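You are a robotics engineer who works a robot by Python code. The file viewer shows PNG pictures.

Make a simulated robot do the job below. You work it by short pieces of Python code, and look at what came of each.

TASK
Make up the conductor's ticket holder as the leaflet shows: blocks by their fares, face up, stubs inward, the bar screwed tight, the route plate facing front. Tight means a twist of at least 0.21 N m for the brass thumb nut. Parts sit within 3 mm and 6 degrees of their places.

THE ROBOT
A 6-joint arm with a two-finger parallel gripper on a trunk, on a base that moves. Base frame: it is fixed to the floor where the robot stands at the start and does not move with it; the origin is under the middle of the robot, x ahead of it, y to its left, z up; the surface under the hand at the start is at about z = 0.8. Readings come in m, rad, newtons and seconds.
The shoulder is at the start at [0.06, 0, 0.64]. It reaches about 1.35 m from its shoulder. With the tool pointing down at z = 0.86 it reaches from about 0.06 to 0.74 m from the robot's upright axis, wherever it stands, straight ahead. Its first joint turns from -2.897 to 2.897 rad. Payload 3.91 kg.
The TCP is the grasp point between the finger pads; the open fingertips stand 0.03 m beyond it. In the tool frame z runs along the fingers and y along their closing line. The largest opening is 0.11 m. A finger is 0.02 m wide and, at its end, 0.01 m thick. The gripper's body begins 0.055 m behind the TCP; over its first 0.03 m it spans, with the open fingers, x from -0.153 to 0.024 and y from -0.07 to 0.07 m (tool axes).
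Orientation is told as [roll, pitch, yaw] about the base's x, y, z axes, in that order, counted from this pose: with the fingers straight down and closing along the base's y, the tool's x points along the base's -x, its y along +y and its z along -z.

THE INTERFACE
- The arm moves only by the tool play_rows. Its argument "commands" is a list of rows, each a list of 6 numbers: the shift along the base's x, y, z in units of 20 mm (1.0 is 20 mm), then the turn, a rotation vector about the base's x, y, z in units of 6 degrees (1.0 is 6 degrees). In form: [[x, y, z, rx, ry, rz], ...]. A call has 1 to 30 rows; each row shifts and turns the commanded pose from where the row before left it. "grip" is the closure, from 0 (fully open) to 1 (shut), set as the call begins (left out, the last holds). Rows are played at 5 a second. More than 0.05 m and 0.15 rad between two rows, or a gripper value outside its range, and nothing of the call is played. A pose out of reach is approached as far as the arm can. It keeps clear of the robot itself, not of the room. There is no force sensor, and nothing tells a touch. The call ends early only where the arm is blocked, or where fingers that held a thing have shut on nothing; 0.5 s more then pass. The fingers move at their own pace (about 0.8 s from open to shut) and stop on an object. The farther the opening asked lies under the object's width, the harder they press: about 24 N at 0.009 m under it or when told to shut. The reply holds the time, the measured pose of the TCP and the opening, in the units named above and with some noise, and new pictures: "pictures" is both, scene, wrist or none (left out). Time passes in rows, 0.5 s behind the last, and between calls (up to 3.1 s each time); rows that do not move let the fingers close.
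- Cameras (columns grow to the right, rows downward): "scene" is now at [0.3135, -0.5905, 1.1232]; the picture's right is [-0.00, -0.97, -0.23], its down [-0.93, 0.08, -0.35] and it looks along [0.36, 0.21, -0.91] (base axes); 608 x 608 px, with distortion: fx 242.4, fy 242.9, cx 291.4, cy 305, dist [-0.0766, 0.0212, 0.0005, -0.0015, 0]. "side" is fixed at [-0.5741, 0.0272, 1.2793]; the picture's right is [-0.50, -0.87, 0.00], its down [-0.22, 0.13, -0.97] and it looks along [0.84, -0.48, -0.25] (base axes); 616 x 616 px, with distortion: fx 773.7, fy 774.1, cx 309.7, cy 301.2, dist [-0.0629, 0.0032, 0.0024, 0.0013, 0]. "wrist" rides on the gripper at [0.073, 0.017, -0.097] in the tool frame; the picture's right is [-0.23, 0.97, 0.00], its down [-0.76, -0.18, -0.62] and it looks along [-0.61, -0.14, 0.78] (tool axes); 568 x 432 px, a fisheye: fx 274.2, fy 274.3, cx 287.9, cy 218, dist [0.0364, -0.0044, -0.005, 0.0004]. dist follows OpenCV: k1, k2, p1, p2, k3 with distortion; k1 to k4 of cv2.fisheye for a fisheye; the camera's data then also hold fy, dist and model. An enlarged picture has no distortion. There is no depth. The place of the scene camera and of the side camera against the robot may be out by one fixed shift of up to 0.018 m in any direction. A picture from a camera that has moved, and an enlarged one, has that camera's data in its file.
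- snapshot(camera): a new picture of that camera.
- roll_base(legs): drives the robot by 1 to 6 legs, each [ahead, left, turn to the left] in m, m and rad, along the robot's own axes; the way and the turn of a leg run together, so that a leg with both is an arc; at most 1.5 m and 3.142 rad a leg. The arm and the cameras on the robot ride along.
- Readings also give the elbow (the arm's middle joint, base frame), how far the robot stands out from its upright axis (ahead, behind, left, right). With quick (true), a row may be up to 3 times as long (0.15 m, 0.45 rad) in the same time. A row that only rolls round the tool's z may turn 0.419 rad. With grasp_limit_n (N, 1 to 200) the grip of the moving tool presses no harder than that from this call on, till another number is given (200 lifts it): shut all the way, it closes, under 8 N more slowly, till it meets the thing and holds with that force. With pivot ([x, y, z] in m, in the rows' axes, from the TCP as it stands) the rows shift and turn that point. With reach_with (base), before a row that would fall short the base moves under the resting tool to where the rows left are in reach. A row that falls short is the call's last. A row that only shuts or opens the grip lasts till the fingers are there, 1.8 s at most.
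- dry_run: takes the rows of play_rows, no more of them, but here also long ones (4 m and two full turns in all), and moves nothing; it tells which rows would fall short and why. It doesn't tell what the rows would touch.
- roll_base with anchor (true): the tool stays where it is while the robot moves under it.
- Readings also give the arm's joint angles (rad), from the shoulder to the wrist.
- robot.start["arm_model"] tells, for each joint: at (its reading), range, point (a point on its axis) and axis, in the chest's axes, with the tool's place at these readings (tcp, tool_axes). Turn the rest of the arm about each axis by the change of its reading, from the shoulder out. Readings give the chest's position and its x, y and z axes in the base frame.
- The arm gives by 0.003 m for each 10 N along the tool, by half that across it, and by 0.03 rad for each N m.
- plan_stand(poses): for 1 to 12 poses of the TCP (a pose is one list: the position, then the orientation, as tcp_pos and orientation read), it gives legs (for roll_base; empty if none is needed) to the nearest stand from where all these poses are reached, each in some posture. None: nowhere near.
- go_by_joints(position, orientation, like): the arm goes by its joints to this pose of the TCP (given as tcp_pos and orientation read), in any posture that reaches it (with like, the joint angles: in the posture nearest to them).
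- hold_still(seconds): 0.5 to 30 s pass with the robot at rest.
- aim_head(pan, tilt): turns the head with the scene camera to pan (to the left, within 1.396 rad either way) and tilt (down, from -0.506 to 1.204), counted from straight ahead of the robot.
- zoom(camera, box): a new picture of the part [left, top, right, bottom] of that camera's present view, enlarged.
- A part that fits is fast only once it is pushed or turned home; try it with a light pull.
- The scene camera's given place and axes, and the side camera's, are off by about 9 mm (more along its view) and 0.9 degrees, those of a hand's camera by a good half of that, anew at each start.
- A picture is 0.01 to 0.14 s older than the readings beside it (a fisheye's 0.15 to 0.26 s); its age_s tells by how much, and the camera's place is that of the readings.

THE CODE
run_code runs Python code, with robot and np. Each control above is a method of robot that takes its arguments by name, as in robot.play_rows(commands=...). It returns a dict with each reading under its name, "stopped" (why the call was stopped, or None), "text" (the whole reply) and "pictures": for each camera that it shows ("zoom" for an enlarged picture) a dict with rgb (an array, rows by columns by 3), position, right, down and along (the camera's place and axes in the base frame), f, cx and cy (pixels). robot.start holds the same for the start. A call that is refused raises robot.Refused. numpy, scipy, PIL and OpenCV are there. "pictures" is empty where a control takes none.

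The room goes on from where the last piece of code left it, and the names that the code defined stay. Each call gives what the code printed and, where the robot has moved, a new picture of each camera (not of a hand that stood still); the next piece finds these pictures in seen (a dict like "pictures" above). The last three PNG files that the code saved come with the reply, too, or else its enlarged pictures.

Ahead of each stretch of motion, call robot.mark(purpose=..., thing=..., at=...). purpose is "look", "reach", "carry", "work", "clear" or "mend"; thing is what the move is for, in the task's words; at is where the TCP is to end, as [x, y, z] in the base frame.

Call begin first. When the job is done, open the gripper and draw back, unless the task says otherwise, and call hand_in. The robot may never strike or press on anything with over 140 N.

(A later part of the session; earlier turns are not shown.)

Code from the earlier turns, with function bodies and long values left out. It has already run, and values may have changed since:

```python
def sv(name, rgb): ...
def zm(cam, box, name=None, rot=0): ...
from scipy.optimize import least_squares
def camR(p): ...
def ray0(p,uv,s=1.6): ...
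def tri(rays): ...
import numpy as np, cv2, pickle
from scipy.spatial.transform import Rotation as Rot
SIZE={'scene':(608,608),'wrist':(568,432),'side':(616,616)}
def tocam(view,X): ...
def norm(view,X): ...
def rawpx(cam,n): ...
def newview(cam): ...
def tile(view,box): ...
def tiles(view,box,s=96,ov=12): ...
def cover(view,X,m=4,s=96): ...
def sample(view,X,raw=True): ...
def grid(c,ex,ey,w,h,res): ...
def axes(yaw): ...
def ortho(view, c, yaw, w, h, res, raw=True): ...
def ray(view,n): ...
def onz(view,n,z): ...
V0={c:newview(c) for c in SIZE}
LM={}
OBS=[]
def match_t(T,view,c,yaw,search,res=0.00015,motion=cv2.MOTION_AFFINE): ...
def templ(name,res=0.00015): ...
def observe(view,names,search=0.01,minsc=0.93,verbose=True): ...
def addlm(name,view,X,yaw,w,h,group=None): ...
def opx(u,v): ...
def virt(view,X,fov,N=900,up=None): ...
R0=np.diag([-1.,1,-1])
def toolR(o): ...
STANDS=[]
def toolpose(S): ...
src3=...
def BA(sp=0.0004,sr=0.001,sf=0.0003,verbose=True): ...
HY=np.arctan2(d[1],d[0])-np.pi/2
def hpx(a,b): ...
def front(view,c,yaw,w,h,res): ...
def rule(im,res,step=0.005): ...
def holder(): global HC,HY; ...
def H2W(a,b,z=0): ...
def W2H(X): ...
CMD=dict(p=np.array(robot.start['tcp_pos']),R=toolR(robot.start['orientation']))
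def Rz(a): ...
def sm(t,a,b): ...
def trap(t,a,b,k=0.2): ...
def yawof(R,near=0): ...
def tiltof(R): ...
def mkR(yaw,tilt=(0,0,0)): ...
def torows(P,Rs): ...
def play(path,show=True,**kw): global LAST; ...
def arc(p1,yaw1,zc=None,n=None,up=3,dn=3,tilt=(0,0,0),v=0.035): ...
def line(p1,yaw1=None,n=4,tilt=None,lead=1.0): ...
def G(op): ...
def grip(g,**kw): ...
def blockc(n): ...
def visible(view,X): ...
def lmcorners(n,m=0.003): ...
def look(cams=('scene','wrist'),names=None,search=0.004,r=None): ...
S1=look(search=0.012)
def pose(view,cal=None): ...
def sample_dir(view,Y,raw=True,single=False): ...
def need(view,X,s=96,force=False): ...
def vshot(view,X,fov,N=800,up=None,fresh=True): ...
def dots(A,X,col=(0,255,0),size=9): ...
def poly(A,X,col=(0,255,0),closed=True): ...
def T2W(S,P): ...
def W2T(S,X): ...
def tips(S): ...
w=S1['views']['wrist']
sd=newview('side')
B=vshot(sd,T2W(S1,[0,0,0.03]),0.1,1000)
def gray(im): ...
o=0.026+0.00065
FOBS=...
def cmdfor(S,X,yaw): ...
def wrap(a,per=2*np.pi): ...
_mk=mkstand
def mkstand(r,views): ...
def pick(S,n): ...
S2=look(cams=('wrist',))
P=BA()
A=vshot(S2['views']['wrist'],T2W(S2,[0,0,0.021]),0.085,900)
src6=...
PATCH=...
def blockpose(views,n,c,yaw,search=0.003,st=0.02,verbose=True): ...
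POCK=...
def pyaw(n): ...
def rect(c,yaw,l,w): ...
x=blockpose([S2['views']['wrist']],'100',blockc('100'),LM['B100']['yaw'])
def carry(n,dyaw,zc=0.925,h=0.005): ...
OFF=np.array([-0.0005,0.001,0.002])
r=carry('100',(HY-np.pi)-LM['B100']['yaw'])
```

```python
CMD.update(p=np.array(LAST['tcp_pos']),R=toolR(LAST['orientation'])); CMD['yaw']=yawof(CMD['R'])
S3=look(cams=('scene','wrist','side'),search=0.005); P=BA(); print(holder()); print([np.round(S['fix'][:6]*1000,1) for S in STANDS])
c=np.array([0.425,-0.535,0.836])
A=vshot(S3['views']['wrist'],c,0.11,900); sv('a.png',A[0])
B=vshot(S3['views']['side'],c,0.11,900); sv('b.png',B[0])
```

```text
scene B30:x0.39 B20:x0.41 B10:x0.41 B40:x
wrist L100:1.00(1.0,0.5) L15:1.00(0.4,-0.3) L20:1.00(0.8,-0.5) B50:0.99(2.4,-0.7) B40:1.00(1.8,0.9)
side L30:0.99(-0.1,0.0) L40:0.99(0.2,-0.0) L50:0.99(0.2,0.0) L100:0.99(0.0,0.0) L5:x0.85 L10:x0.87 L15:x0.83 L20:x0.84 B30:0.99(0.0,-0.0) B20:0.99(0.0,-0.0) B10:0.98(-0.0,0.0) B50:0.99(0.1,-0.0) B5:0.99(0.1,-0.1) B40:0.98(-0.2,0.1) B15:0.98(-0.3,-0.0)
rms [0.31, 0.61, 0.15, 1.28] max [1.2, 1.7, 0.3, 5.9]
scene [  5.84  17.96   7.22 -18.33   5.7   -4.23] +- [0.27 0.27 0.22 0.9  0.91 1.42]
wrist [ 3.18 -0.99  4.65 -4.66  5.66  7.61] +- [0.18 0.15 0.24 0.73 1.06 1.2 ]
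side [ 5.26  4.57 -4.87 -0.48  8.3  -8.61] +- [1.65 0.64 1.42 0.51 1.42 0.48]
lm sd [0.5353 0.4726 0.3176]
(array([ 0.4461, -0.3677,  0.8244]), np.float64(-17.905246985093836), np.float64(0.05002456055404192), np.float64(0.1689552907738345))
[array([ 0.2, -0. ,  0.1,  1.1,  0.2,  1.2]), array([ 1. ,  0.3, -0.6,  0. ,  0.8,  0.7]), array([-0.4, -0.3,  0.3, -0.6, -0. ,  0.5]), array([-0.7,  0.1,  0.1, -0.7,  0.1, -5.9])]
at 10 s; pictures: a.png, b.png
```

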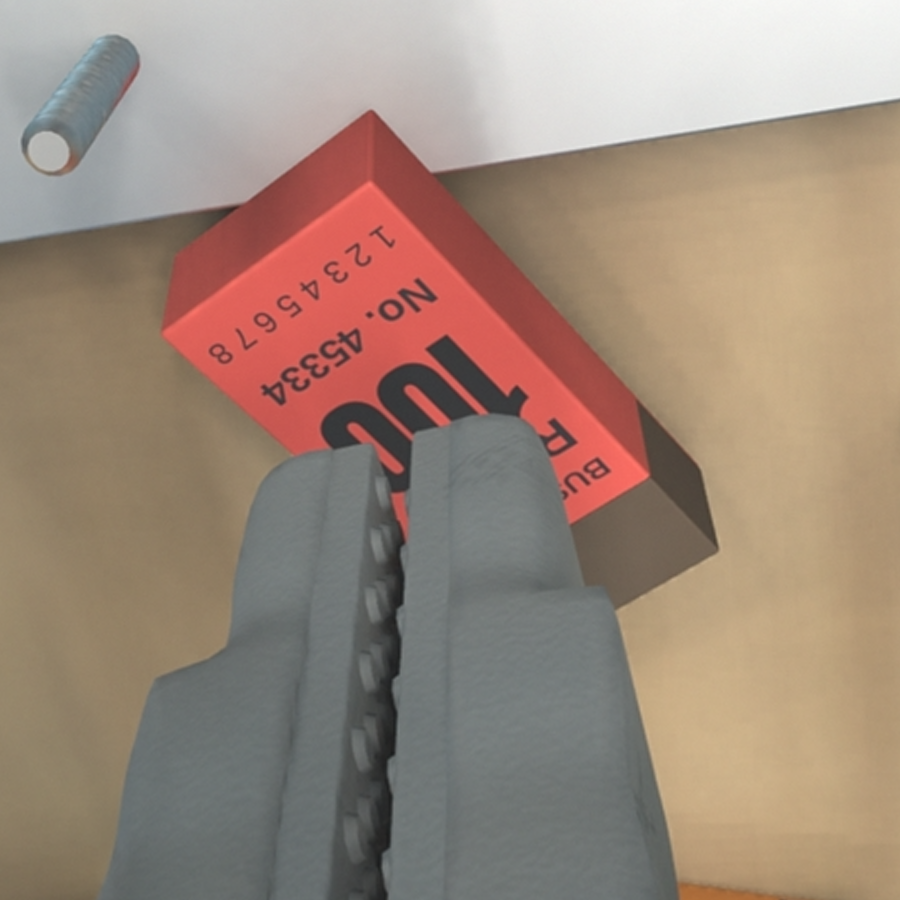

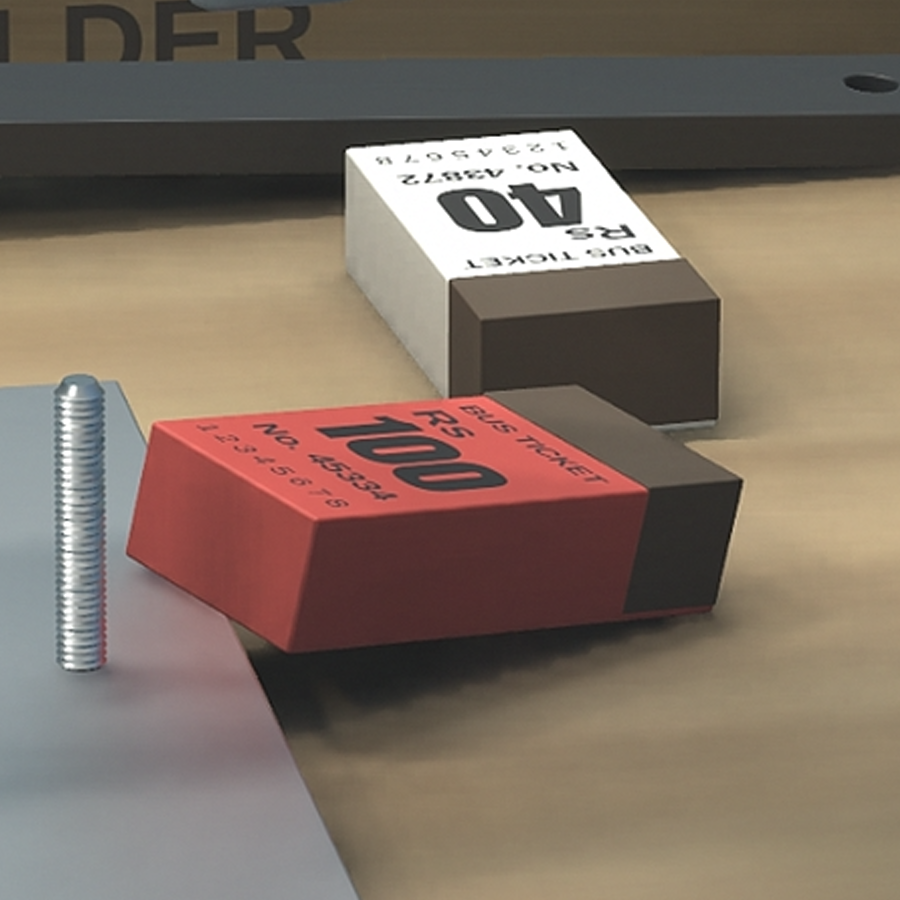

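```python
_BA=BA
def BA(**kw): return _BA(**{**dict(sp=0.0006,sr=0.002),**kw})
P=BA(); print(holder()); print([np.round(S['fix'][:6]*1000,1) for S in STANDS])
w,sd=S3['views']['wrist'],S3['views']['side']
C=lambda a,b,c: np.array([a*0.0349,b*0.016,-c*0.0172])
ob=[(w,C(-1,1,0),A[1](371,181)),(w,C(-1,-1,0),A[1](161,331)),(w,C(1,1,0),A[1](719,548)),(w,C(-1,1,1),A[1](372,108)),(w,C(-1,-1,1),A[1](175,257)),
(sd,C(-1,1,0),B[1](154,422)),(sd,C(-1,-1,0),B[1](316,520)),(sd,C(1,1,0),B[1](577,384)),(sd,C(1,-1,0),B[1](743,478)),(sd,C(-1,1,1),B[1](126,554)),(sd,C(-1,-1,1),B[1](288,653)),(sd,C(1,-1,1),B[1](712,611))]
def fitrigid(ob,x0):
    def f(x):
        Rb=Rot.from_euler('xyz',x[3:]).as_matrix()
        return np.concatenate([np.cross(tocam(vw,x[:3]+Rb@q),np.r_[d,1]/np.linalg.norm(np.r_[d,1])) for vw,q,d in ob])*1000
    s=least_squares(f,x0,x_scale=1e-3); print('rms mm',np.sqrt((s.fun**2).mean())); return s.x
xb=fitrigid(ob,np.r_[c,0,0.2,-1.2]); print(xb[:3],np.degrees(xb[3:]))
Rb=Rot.from_euler('xyz',xb[3:]).as_matrix(); Rt=Rb@R0
pg=xb[:3]+Rb@[0,0,0.0198]
for a in(-1,1):
    for b in(-1,1): print('tip',W2H(pg+Rt@[a*0.01,b*0.034,0.03]),'bottom corner',W2H(xb[:3]+Rb@C(a,b,1)))
print('head low',pg+Rt@[-0.16,0.02,-0.05],pg+Rt@[-0.19,0.02,-0.06],'tilt',tiltof(Rt),yawof(Rt))
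```

```text
rms [0.27, 0.6, 0.14, 0.89] max [0.8, 1.7, 0.3, 3.0]
scene [  5.74  18.14   7.15 -18.49   6.    -4.3 ] +- [0.31 0.33 0.26 1.28 1.28 1.66]
wrist [ 3.22 -0.99  4.61 -4.48  5.52  7.36] +- [0.23 0.19 0.27 1.15 1.45 1.43]
side [ 5.55  4.38 -4.29 -0.63  8.04 -8.7 ] +- [2.04 0.71 1.85 0.54 1.75 0.55]
lm sd [0.6655 0.6171 0.4117]
(array([ 0.4459, -0.3677,  0.8245]), np.float64(-17.898340687304888), np.float64(0.05000067587645029), np.float64(0.16884345609198947))
[array([ 0.4, -0.1,  0.1,  1.6,  0.3,  1.5]), array([ 1. ,  0.3, -0.6,  0.6,  1.4,  0.9]), array([-0.5, -0.3,  0.4, -0.5, -0.5,  0.7]), array([-0.9,  0.1,  0.1, -1.1,  0.2, -5.9])]
rms mm 0.16084013804851122
[ 0.4254 -0.5352  0.8357] [  5.7795   9.8042 -78.1751]
tip [ 0.0073 -0.1885 -0.0039] bottom corner [ 0.0011 -0.1401 -0.0013]
tip [ 0.0666 -0.1559  0.0029] bottom corner [ 0.029  -0.1248  0.0019]
tip [-0.0025 -0.1714 -0.0005] bottom corner [ 0.0352 -0.1998 -0.0132]
tip [ 0.0568 -0.1388  0.0063] bottom corner [ 0.0631 -0.1845 -0.01  ]
head low [ 0.4728 -0.6988  0.8789] [ 0.4782 -0.7296  0.8836] tilt [ 0.1877 -0.0643  0.    ] -1.3730711984775295
at 10 s; pictures: none, as the robot has not moved
```

```python
robot.mark(purpose='mend',thing='the 100 fare block that slipped',at=[float(x) for x in pg])
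n=12; t=np.arange(1,n+1); p0=CMD['p']; y0=CMD['yaw']; t0=tiltof(CMD['R']); ax=Rb[:,2]
pgc=pg-[-0.0008,0.0003,0.0007]
d=p0-pgc; al=d@ax; lat=d-al*ax; h=sm(t,0,8.5)
Pp=pgc+np.outer(1-h,lat)+np.outer(1-sm(t,1,n),al*ax)
y1=yawof(Rt,y0); t1=tiltof(Rt)
r=play((Pp,[mkR(y0+(y1-y0)*a,t0+(t1-t0)*a) for a in h],y1),grip=G(0.048))
S4=look(cams=('wrist',)); P=BA(); print(np.round(S4['fix'][:6]*1000,1)); print('block in tool',W2T(S4,xb[:3]),Rot.from_matrix(toolpose(S4)[0].T@Rt).as_rotvec())
sd=newview('side'); sd['stand']=S4
B=vshot(sd,xb[:3],0.11,900); dots(B,tips(S4)); sv('b.png',B[0])
```

```text
t 13.1 tcp [0.4237, -0.5386, 0.8553] err mm [-1.2  0.6  0.9] mrad [-5.  -1.2  2.4] open 0.0479 q6 0.297 stopped None
wrist L100:1.00(-1.3,-0.9)
rms [0.26, 0.61, 0.13, 0.89] max [0.7, 1.7, 0.3, 3.0]
scene [  5.76  18.22   7.12 -18.56   5.91  -4.2 ] +- [0.31 0.32 0.27 1.28 1.27 1.65]
wrist [ 3.22 -0.99  4.6  -4.34  5.54  7.45] +- [0.23 0.19 0.27 1.15 1.44 1.43]
side [ 5.65  4.49 -4.   -0.65  8.15 -8.69] +- [2.01 0.71 1.83 0.54 1.71 0.55]
lm sd [0.6356 0.5804 0.4124]
[ 0.7  0.6  0.5  0.5 -0.6 -0. ]
block in tool [-0.0008 -0.0004  0.0202] [0.0004 0.0044 0.0029]
at 13 s; pictures: scene, wrist, side, b.png
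```

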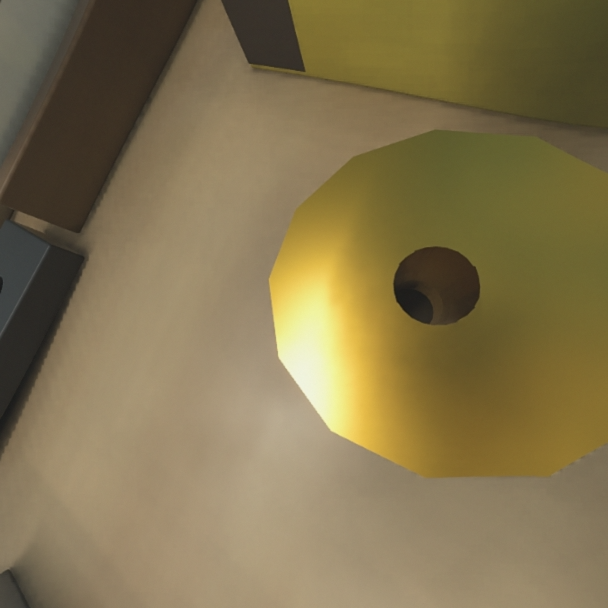

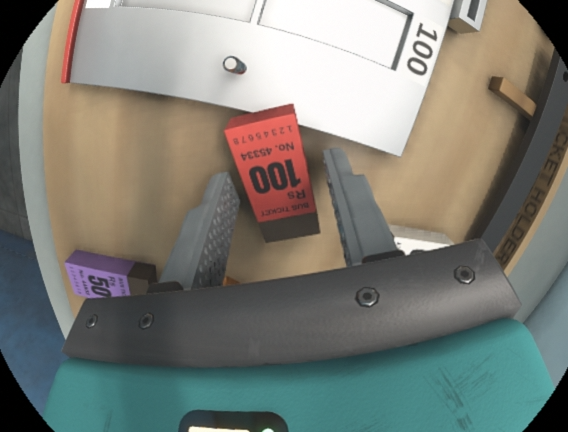

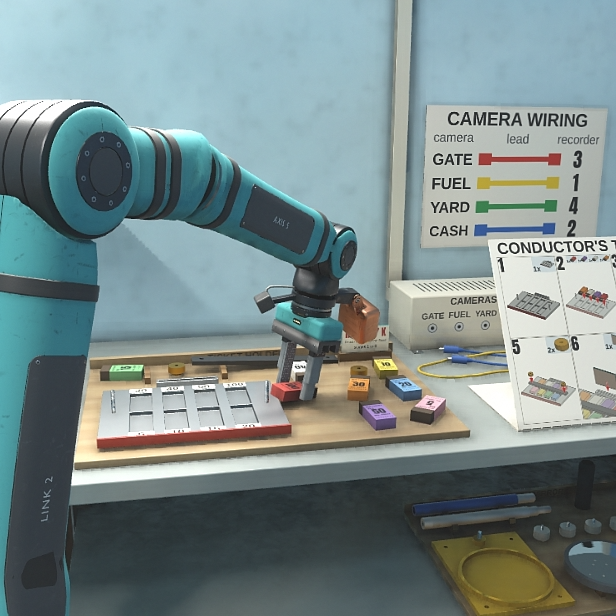

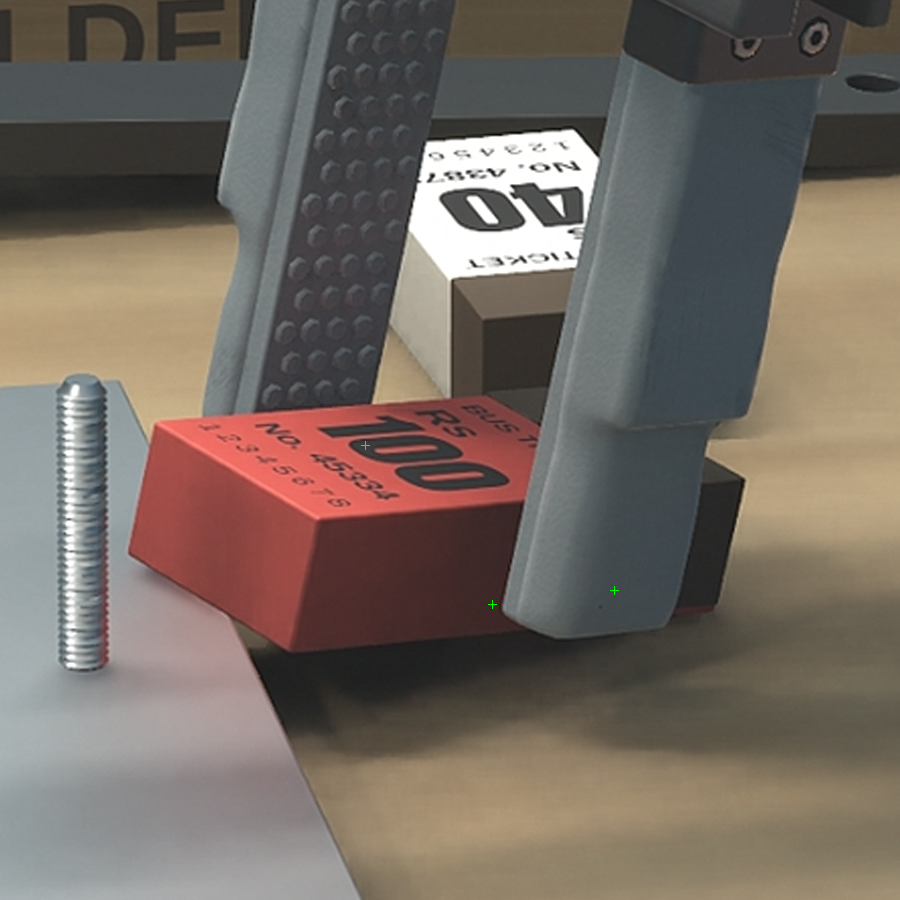

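```python
def quick(cams=('wrist',)):
    V={c:newview(c) for c in cams}; S=mkstand(LAST,V); STANDS.pop(); return S
def inhand(S,n,flip=None,z=0.020):
    # block pose in the tool frame, solved in a level copy of the tool frame
    v=S['views']['wrist']; F=dict(p=np.zeros(3),R=R0.copy(),fix=np.zeros(9)); v2=dict(v); v2['stand']=F
    need(v2,rect([0,0,-z],0,0.074,0.036))
    x=blockpose([v2],n,np.array([0,0,-z]),np.pi if flip else 0,verbose=False)
    print('in hand mm',np.round(x[:3]*1000,2),'deg',np.degrees(x[3:]).round(2)); return x
r=grip(1.0,grasp_limit_n=200)
x=inhand(quick(),'100')
r=play(line(CMD['p']+[0,0,0.022],n=5,tilt=(0,0,0)))
x=inhand(quick(),'100')
```

```text
t 13.7 tcp [0.424, -0.5385, 0.8551] err mm [-0.9  0.7  0.7] mrad [-5.2 -0.2  2.6] open 0.0312 q6 0.298 stopped None
in hand mm [  0.29  -0.07 -19.81] deg [-0.05  0.46 -0.26]
t 15.0 tcp [0.4244, -0.5393, 0.8772] err mm [-0.5 -0.1  0.8] mrad [-3.1  0.4  1.1] open 0.0312 q6 0.394 stopped None
in hand mm [  0.29  -0.09 -19.79] deg [-0.02  0.48 -0.26]
at 15 s; pictures: scene, wrist, side, 130_zoom.png, 133_zoom.png
```

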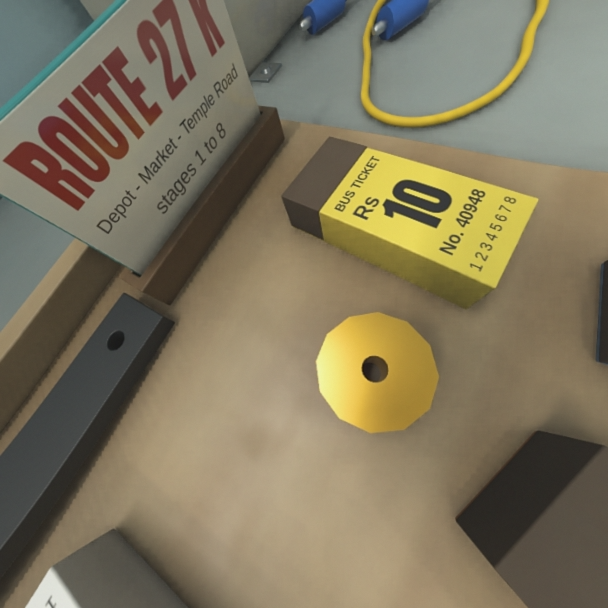

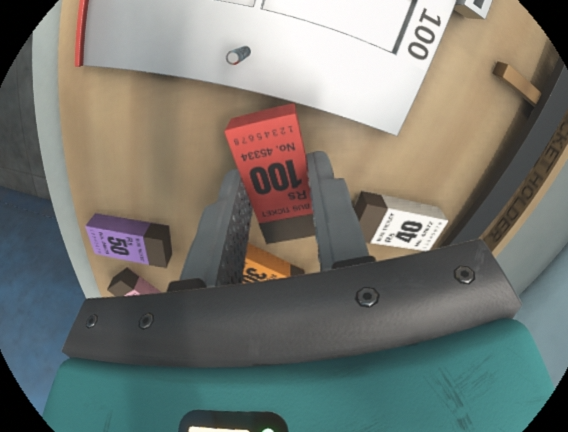

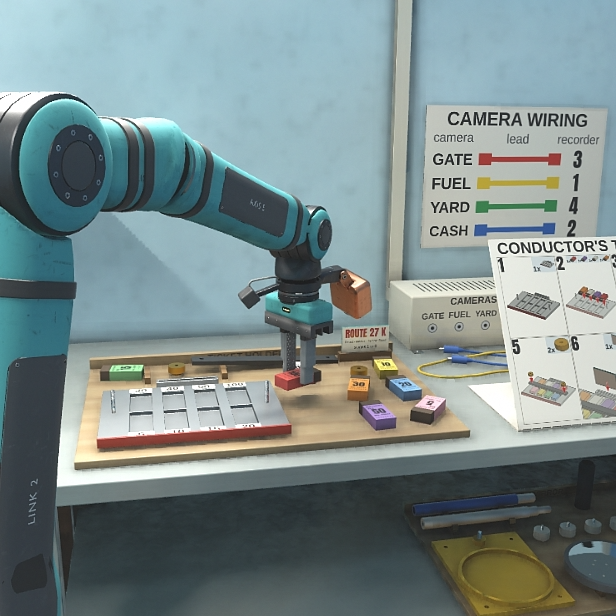

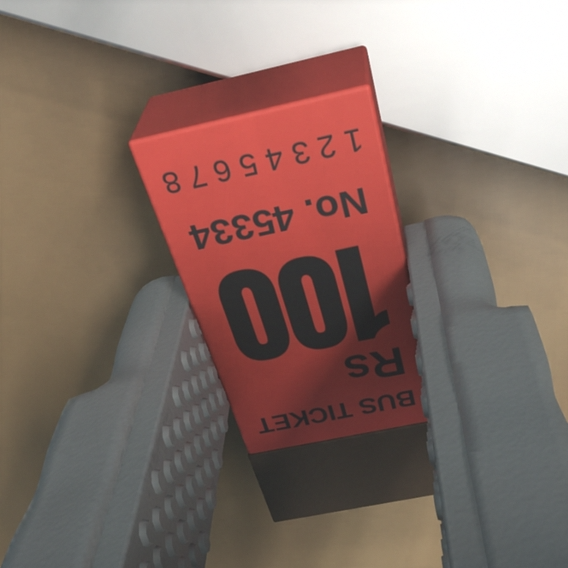

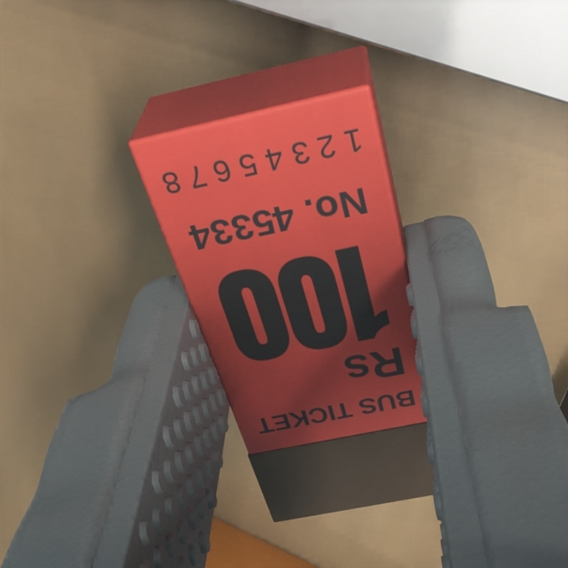

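```python
def carry(n,yaw1,zc=0.918,h=0.005,up=3):
    tgt=H2W(*POCK[n],-0.0004+h+0.0172+0.020)
    path=arc(tgt-OFF,yaw1,zc=zc,up=up,dn=3)
    if len(path[0])>30: path=arc(tgt-OFF,yaw1,zc=zc,up=2,dn=1.5,n=30)
    d=robot.dry_run(commands=torows(*path[:2]))['text']; assert d.startswith('every'),d
    cl=studclear(path); assert cl>0.008,cl
    robot.mark(purpose='carry',thing=f'the {n} fare block',at=[float(x) for x in tgt-[0,0,h+0.006]])
    return play(path)
def studclear(path,hx=0.035,hy=0.028,low=0.038):
    best=1
    for p,R in zip(path[0],path[1]):
        for s in(-1,1):
            q=R.T@(H2W(0,s*0.115,0.036)-p); d=np.array([max(abs(q[0])-hx,0),max(abs(q[1])-hy,0),max(q[2]-low,0)]); best=min(best,np.linalg.norm(d))
    return best
OFF=np.array([-0.0005,0.0003,0.001])
r=carry('100',HY-np.pi,up=2)
S=look(cams=('wrist',)); P=BA(); print(holder()); print(np.round(S['fix'][:6]*1000,1))
def hover(S,n):
    w=S['views']['wrist']; c=T2W(S,[0,0,0.02]); y=yawof(toolpose(S)[0]); y+=np.pi*np.round((pyaw(n)-y)/np.pi)
    need(w,rect(c,y,0.074,0.036)); x=blockpose([w],n,c,y)
    print('off pocket mm',np.round((W2H(x[:3])[:2]-POCK[n])*1000,2)); return x
x=hover(S,'100')
sd=newview('side'); sd['stand']=S; B=vshot(sd,x[:3],0.1,900); x2=blockpose([S['views']['wrist'],sd],'100',x[:3],x[5]); sv('b.png',B[0])
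A=vshot(S['views']['wrist'],H2W(*POCK['100']),0.11,900); poly(A,rect(H2W(*POCK['100'],-0.0004),HY,0.0716,0.0336)); sv('a.png',A[0])
```

```text
t 19.8 tcp [0.4591, -0.4506, 0.8668] err mm [0.2 0.3 1.5] mrad [-1.3  2.5  0.8] open 0.0312 q6 2.609 stopped None
wrist L30:1.00(0.1,-0.8) L40:1.00(0.3,-0.7) L50:1.00(0.4,-0.6) L100:1.00(0.5,-0.4)
rms [0.26, 0.62, 0.14, 0.84] max [0.8, 1.7, 0.3, 2.8]
scene [  5.85  18.13   7.17 -18.51   6.05  -3.74] +- [0.29 0.3  0.26 1.27 1.22 1.59]
wrist [ 3.25 -0.96  4.64 -4.28  5.22  7.85] +- [0.22 0.19 0.25 1.15 1.38 1.36]
side [ 5.39  4.58 -4.07 -0.65  8.39 -8.65] +- [1.91 0.7  1.73 0.53 1.62 0.52]
lm sd [0.5129 0.511  0.3708]
(array([ 0.4458, -0.368 ,  0.8243]), np.float64(-17.914453023103675), np.float64(0.04999169396331185), np.float64(0.16882055659282544))
[-0.2  0.3  0.4 -0.2  0.  -1.1]
block 100 patches 9 rms 0.07 in holder mm [ 37.39 -74.21  22.91] tilt deg [0.06 0.39] yaw-HY 179.74
off pocket mm [-0.06  0.79]
block 100 patches 16 rms 4.31 in holder mm [ 36.99 -74.17  22.06] tilt deg [0.09 0.37] yaw-HY 179.84
at 20 s; pictures: scene, wrist, side, b.png, a.png
```

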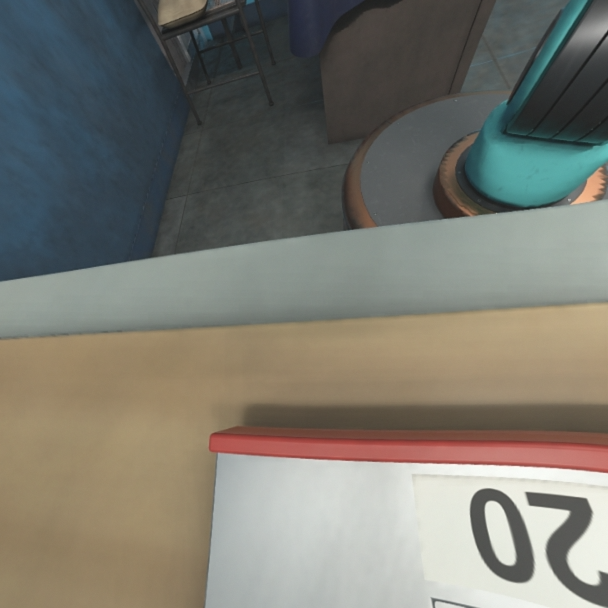

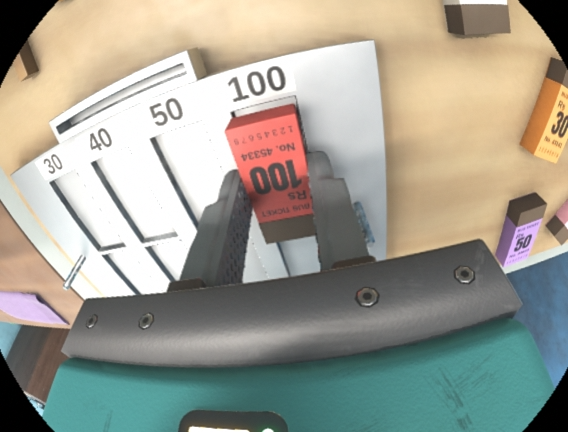

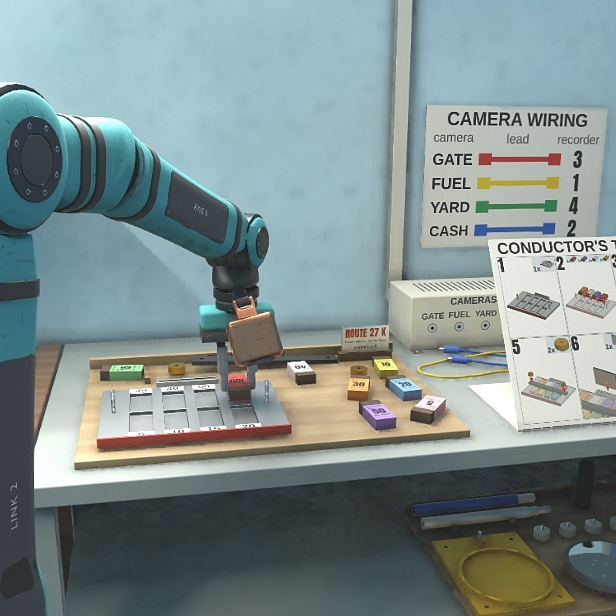

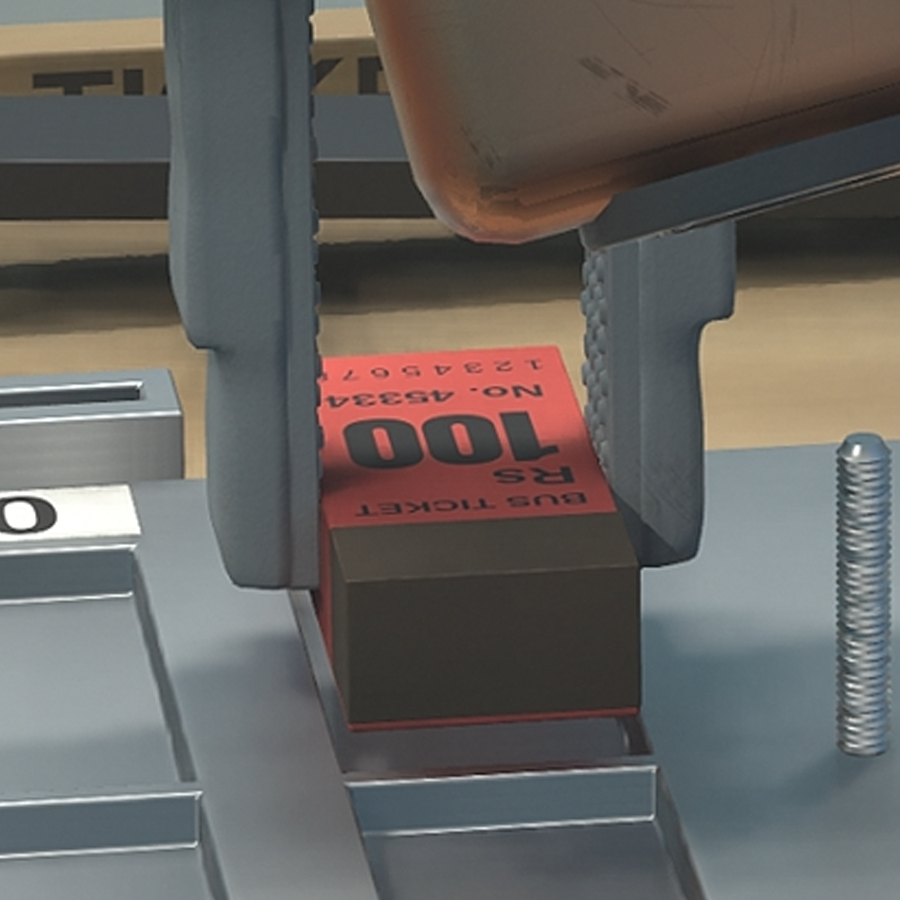

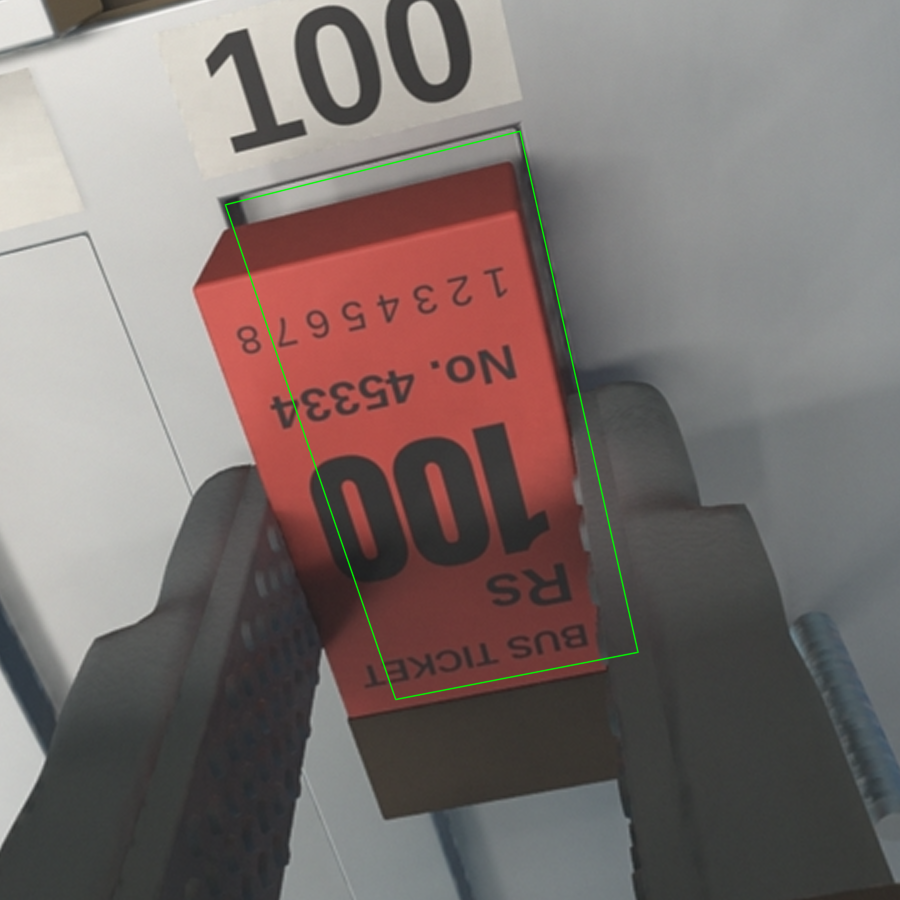

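```python
print(sd['t'],V0['side']['t'])
for n in ['L30','L40','B40','B30','B50']: need(sd,lmcorners(n))
observe(sd,['L30','L40','B40','B30','B50'],0.004)
OBS[:]=[o for o in OBS if o[0] is not sd]
def boxpts(x):
    Rb=Rot.from_euler('xyz',x[3:]).as_matrix(); return np.array([x[:3]+Rb@C(a,b,c) for c in(0,1) for a,b in((1,1),(1,-1),(-1,-1),(-1,1))])
B=vshot(sd,x[:3]-[0,0,0.01],0.07,1000); dots(B,boxpts(x)); dots(B,tips(S),(255,255,0)); poly(B,rect(H2W(*POCK['20'],-0.0004),HY,0.0716,0.0336)); sv('b.png',B[0])
A=vshot(S['views']['wrist'],H2W(*POCK['100']),0.11,1000);dots(A,boxpts(x)); sv('a.png',A[0])
sc=newview('scene'); sc['stand']=S; need(sc,lmcorners('L20'));  observe(sc,['L20'],0.004)
```

```text
[-0.5741  0.0272  1.2793] [-0.5741  0.0272  1.2793]
side L30:0.99(-0.2,-0.0) L40:0.99(-0.1,-0.0) B40:0.98(-0.1,0.0) B30:0.99(0.0,-0.0) B50:0.99(0.0,-0.0)
scene L20:x
at 20 s; pictures: b.png, a.png
```

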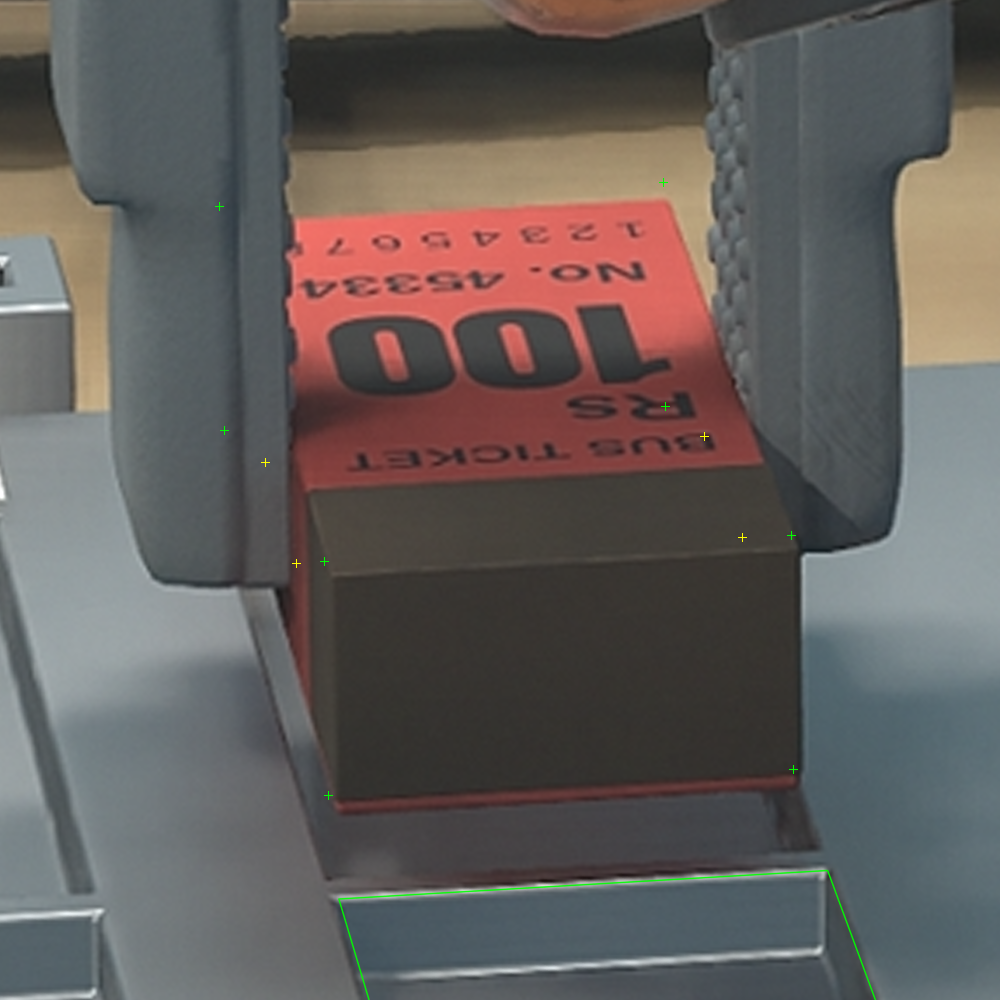

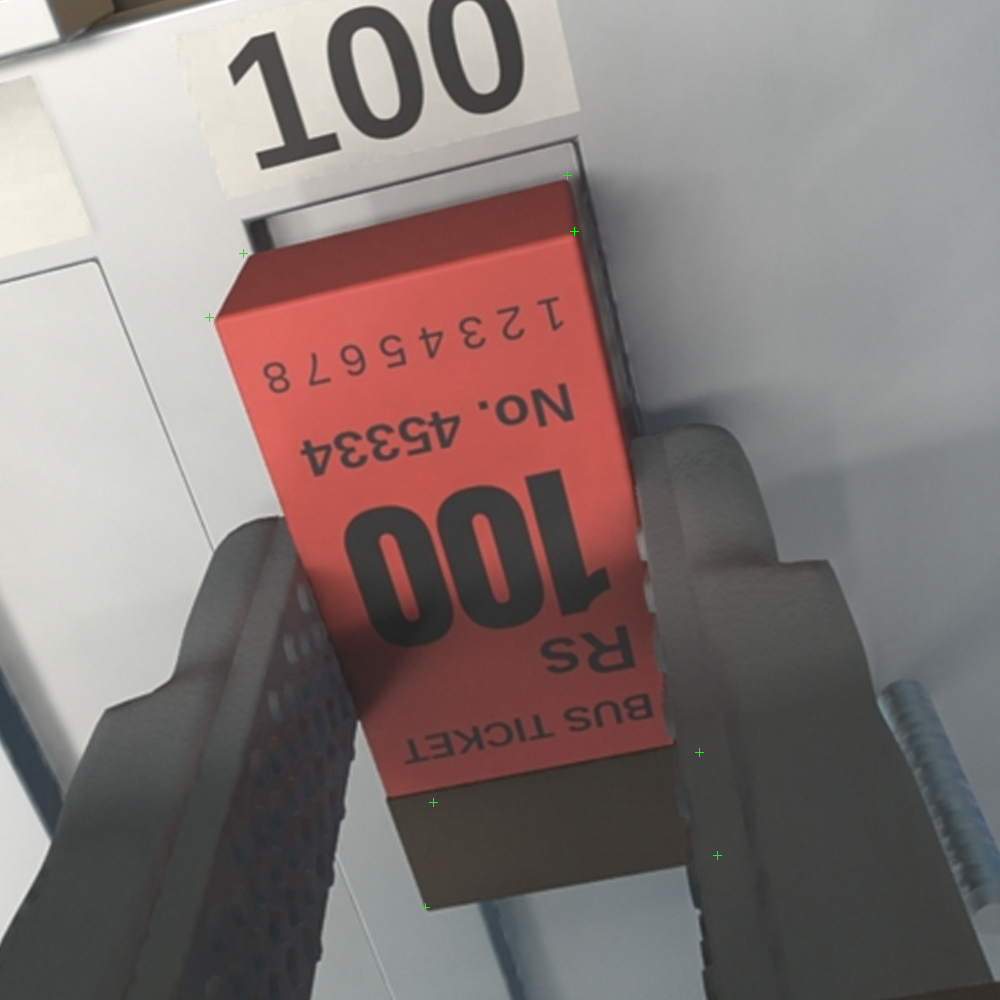

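```python
Sold=S
print(robot.snapshot(camera='wrist')['pictures']['wrist']['age_s'])
LAST=robot.hold_still(seconds=0.5); print(LAST['t'],LAST['tcp_pos'],LAST['orientation'])
w2=newview('wrist'); w2['stand']=Sold; print(w2['t'],Sold['views']['wrist']['t'])
for n in ['L30','L40','L50','L100','B50','B30']: need(w2,lmcorners(n))
observe(w2,['L30','L40','L50','L100','B50','B30'],0.004)
OBS[:]=[o for o in OBS if o[0] is not w2]
```

```text
0.192
20.3 [0.4591, -0.4506, 0.867] [0.002, -0.002, 2.83]
[ 0.5231 -0.4902  0.9631] [ 0.523  -0.4903  0.963 ]
wrist L30:1.00(0.4,1.4) L40:1.00(0.3,1.2) L50:1.00(0.0,0.9) L100:1.00(-0.1,0.5) B50:0.99(-2.1,-0.4) B30:x
at 20 s; pictures: scene, wrist, side, 160_zoom.png, 161_zoom.png, 162_zoom.png
```

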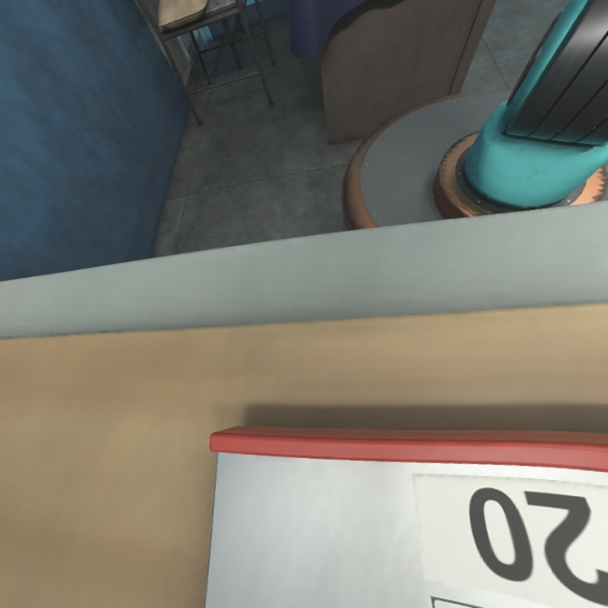

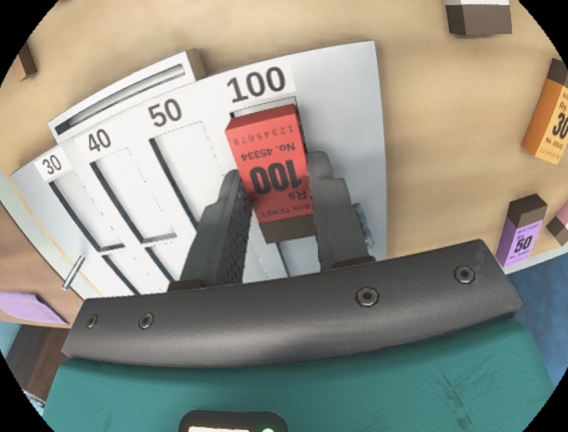

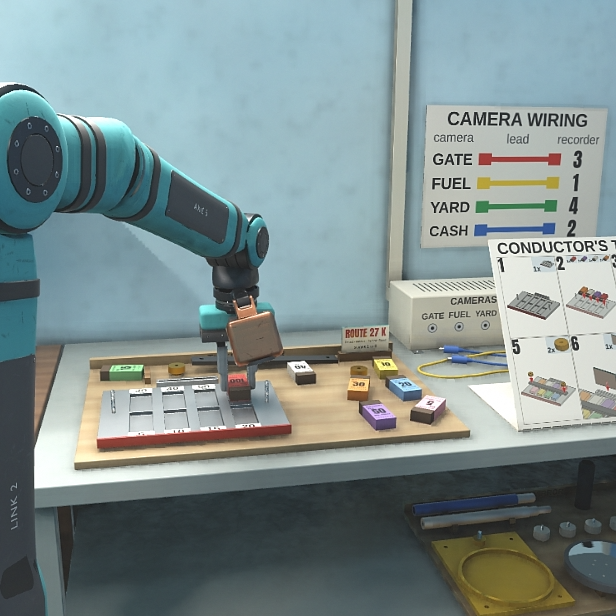

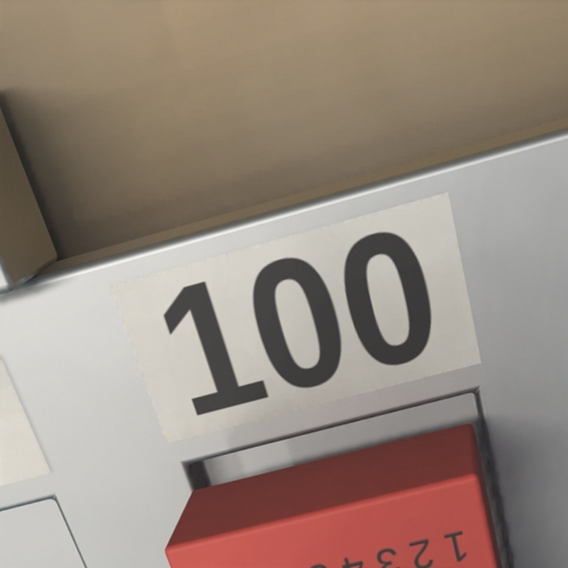

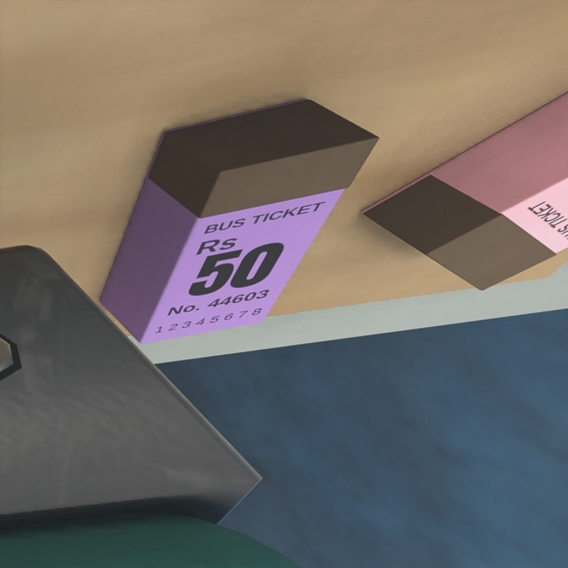

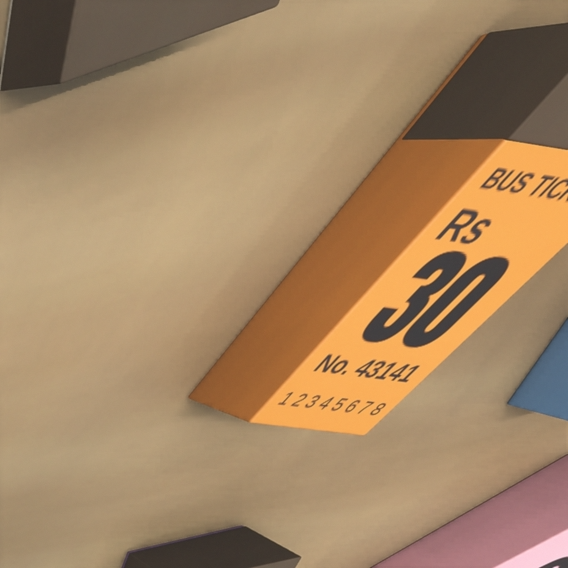

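```python
exec(src3.replace("S['fix'][:3]/sp,S['fix'][3:6]/sr","S['fix'][:3]/sp/S.get('k',1),S['fix'][3:6]/sr/S.get('k',1)").replace("sp=0.0004,sr=0.001","sp=0.0005,sr=0.0015"))
for s in (S1,S3,S4,Sold): s['k']=4
FOBS=[f for f in FOBS if not(f[0]['cam']=='side' and f[0]['stand'] is S1)]
def visible(view,X):
    Y=tocam(view,X)
    if Y[2]<0.02 or np.hypot(Y[0],Y[1])/Y[2]>1.7: return False
    px=rawpx(view['cam'],Y[:2]/Y[2]); W,H=SIZE[view['cam']]
    if not(12<px[0]<W-12 and 12<px[1]<H-12): return False
    if view['cam']=='wrist' and px[1]>295-(px[0]-100)*0.14-8 and not (px[0]>505 and px[1]<265): return False
    return True
S=look(cams=('wrist',)); P=BA(); print(holder()); print([np.round(S['fix'][:6]*1000,1) for S in STANDS])
x=hover(S,'100')
sd=newview('side'); sd['stand']=S; B=vshot(sd,x[:3]-[0,0,0.01],0.08,900); x2=blockpose([S['views']['wrist'],sd],'100',x[:3],x[5]); dots(B,boxpts(x)); dots(B,tips(S),(255,255,0)); sv('b.png',B[0])
```

```text
wrist L30:1.00(0.5,1.1) L40:1.00(0.4,0.8) L50:1.00(0.3,0.6) L100:1.00(0.2,0.3) B50:0.99(-1.3,-0.7)
rms [0.23, 0.42, 0.13, 0.62] max [0.7, 1.3, 0.2, 2.0]
scene [  5.69  18.17   6.94 -18.67   5.55  -4.52] +- [0.28 0.3  0.27 1.24 1.12 1.53]
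wrist [ 3.18 -0.85  4.36 -4.2   5.85  7.23] +- [0.22 0.21 0.26 1.19 1.27 1.31]
side [ 4.97  4.2  -4.01 -0.57  8.5  -8.63] +- [1.78 0.7  1.66 0.54 1.55 0.5 ]
lm sd [0.5068 0.5419 0.4091]
(array([ 0.4459, -0.3677,  0.8248]), np.float64(-17.92209965210827), np.float64(0.04998965053803919), np.float64(0.16879116178901524))
[array([0.6, 0. , 0.2, 1.3, 0.4, 0.8]), array([ 1.2,  0.3, -0.7,  0.4,  2. ,  0.1]), array([-0.4, -0.3,  0.4, -0.8, -0.3,  0. ]), array([-1. ,  0. ,  0.1, -1.4,  0.3, -6.7]), array([ 0.9,  0.7,  0.6,  0.6, -0.7, -0.1]), array([-0.2,  0.6,  0.7, -0.9,  0.1, -2.2]), array([-0.3,  0.2, -0.6,  0.3, -0.2, -0.9])]
block 100 patches 9 rms 0.07 in holder mm [ 37.45 -74.61  21.91] tilt deg [0.02 0.39] yaw-HY 179.82
off pocket mm [0.   0.39]
block 100 patches 16 rms 0.32 in holder mm [ 37.46 -74.6   21.91] tilt deg [0.11 0.35] yaw-HY 179.83
at 20 s; pictures: b.png
```

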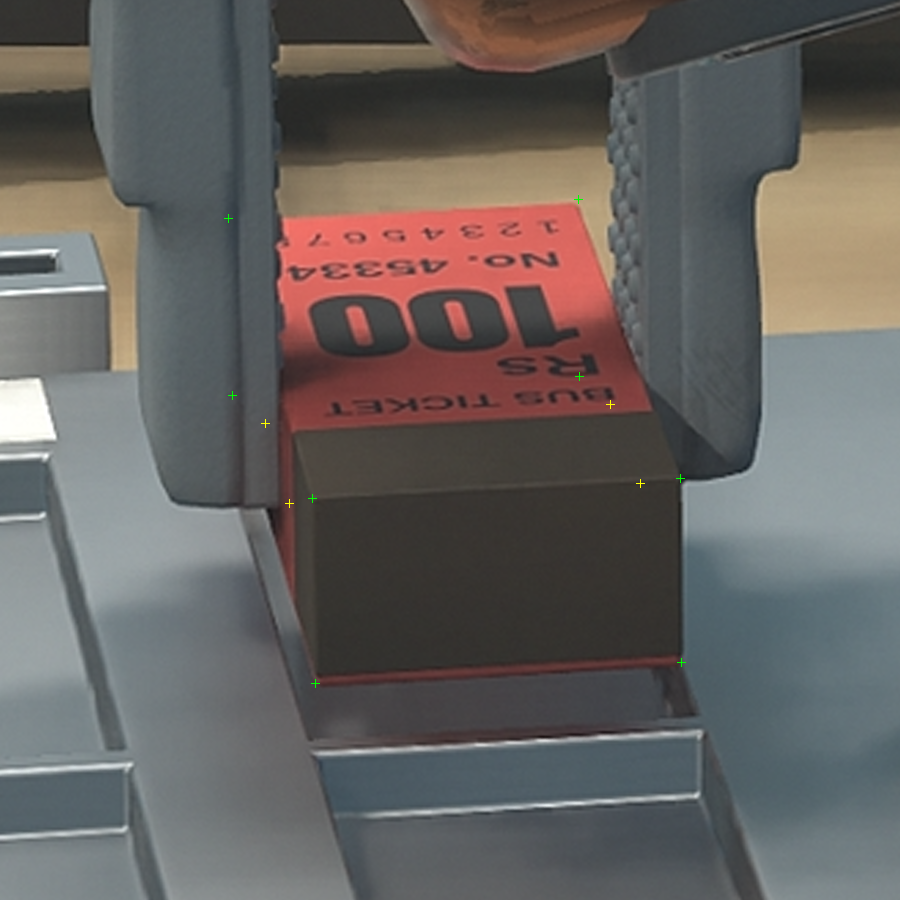

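```python
def rest(path,k=2):
    P,Rs,y=path; k=min(k,30-len(P)); return np.vstack([P]+[P[-1:]]*k),list(Rs)+[Rs[-1]]*k,y
def locate(S,sp=0.0006,sr=0.002):
    ob=[(v,LM[n]['X'],np.r_[q,1]/np.linalg.norm(np.r_[q,1])) for v,n,q,s in OBS if v.get('stand') is S and v['cam']!='side']
    def f(x):
        S['fix'][:6]=x
        return np.concatenate([np.cross(tocam(v,X),q)/0.00005 for v,X,q in ob]+[x[:3]/sp,x[3:]/sr])
    s=least_squares(f,np.zeros(6),x_scale=1e-3,loss='soft_l1',f_scale=2); f(s.x)
    print('fix',np.round(s.x*1000,1),'max res',np.abs(s.fun[:-6]).max().round(1) if ob else None,'true-cmd mm',np.round((toolpose(S)[1]-S['cmd']['p'])*1000,2),np.round(Rot.from_matrix(toolpose(S)[0]@S['cmd']['R'].T).as_rotvec()*1000,1))
def drop(S):
    STANDS[:]=[s for s in STANDS if s is not S]; OBS[:]=[o for o in OBS if o[0].get('stand') is not S]
def here(keep=False,**kw):
    S=look(cams=('wrist',),**kw); locate(S)
    if not keep: drop(S)
    return S
def seat(S,n,x):
    d=H2W(*POCK[n],0.0107)-x[:3]
    return play(rest(line(CMD['p']+d,CMD['yaw']+wrap(pyaw(n)-x[5]),n=5,lead=0.4),1))
seat(S,'100',x)
S=here(); x=hover(S,'100')
```

```text
t 21.6 tcp [0.4593, -0.4494, 0.8571] err mm [0.5 1.9 3. ] mrad [-1.6 -1.6 -0.3] open 0.0312 q6 2.606 stopped None
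wrist L30:1.00(0.6,1.5) L40:1.00(0.6,1.2) L50:1.00(0.5,0.9) L100:1.00(0.6,0.6) B50:0.99(0.6,0.1)
fix [-0.5 -0.4 -0.5 -0.8  1.4 -1.5] max res 0.4 true-cmd mm [-0.07  1.41  2.5 ] [-2.4 -0.2 -1.8]
block 100 patches 9 rms 0.1 in holder mm [ 37.24 -74.09  12.14] tilt deg [0.06 0.55] yaw-HY 179.9
off pocket mm [-0.21  0.91]
at 22 s; pictures: scene, wrist, side, 178_zoom.png, 179_zoom.png, 180_zoom.png
```

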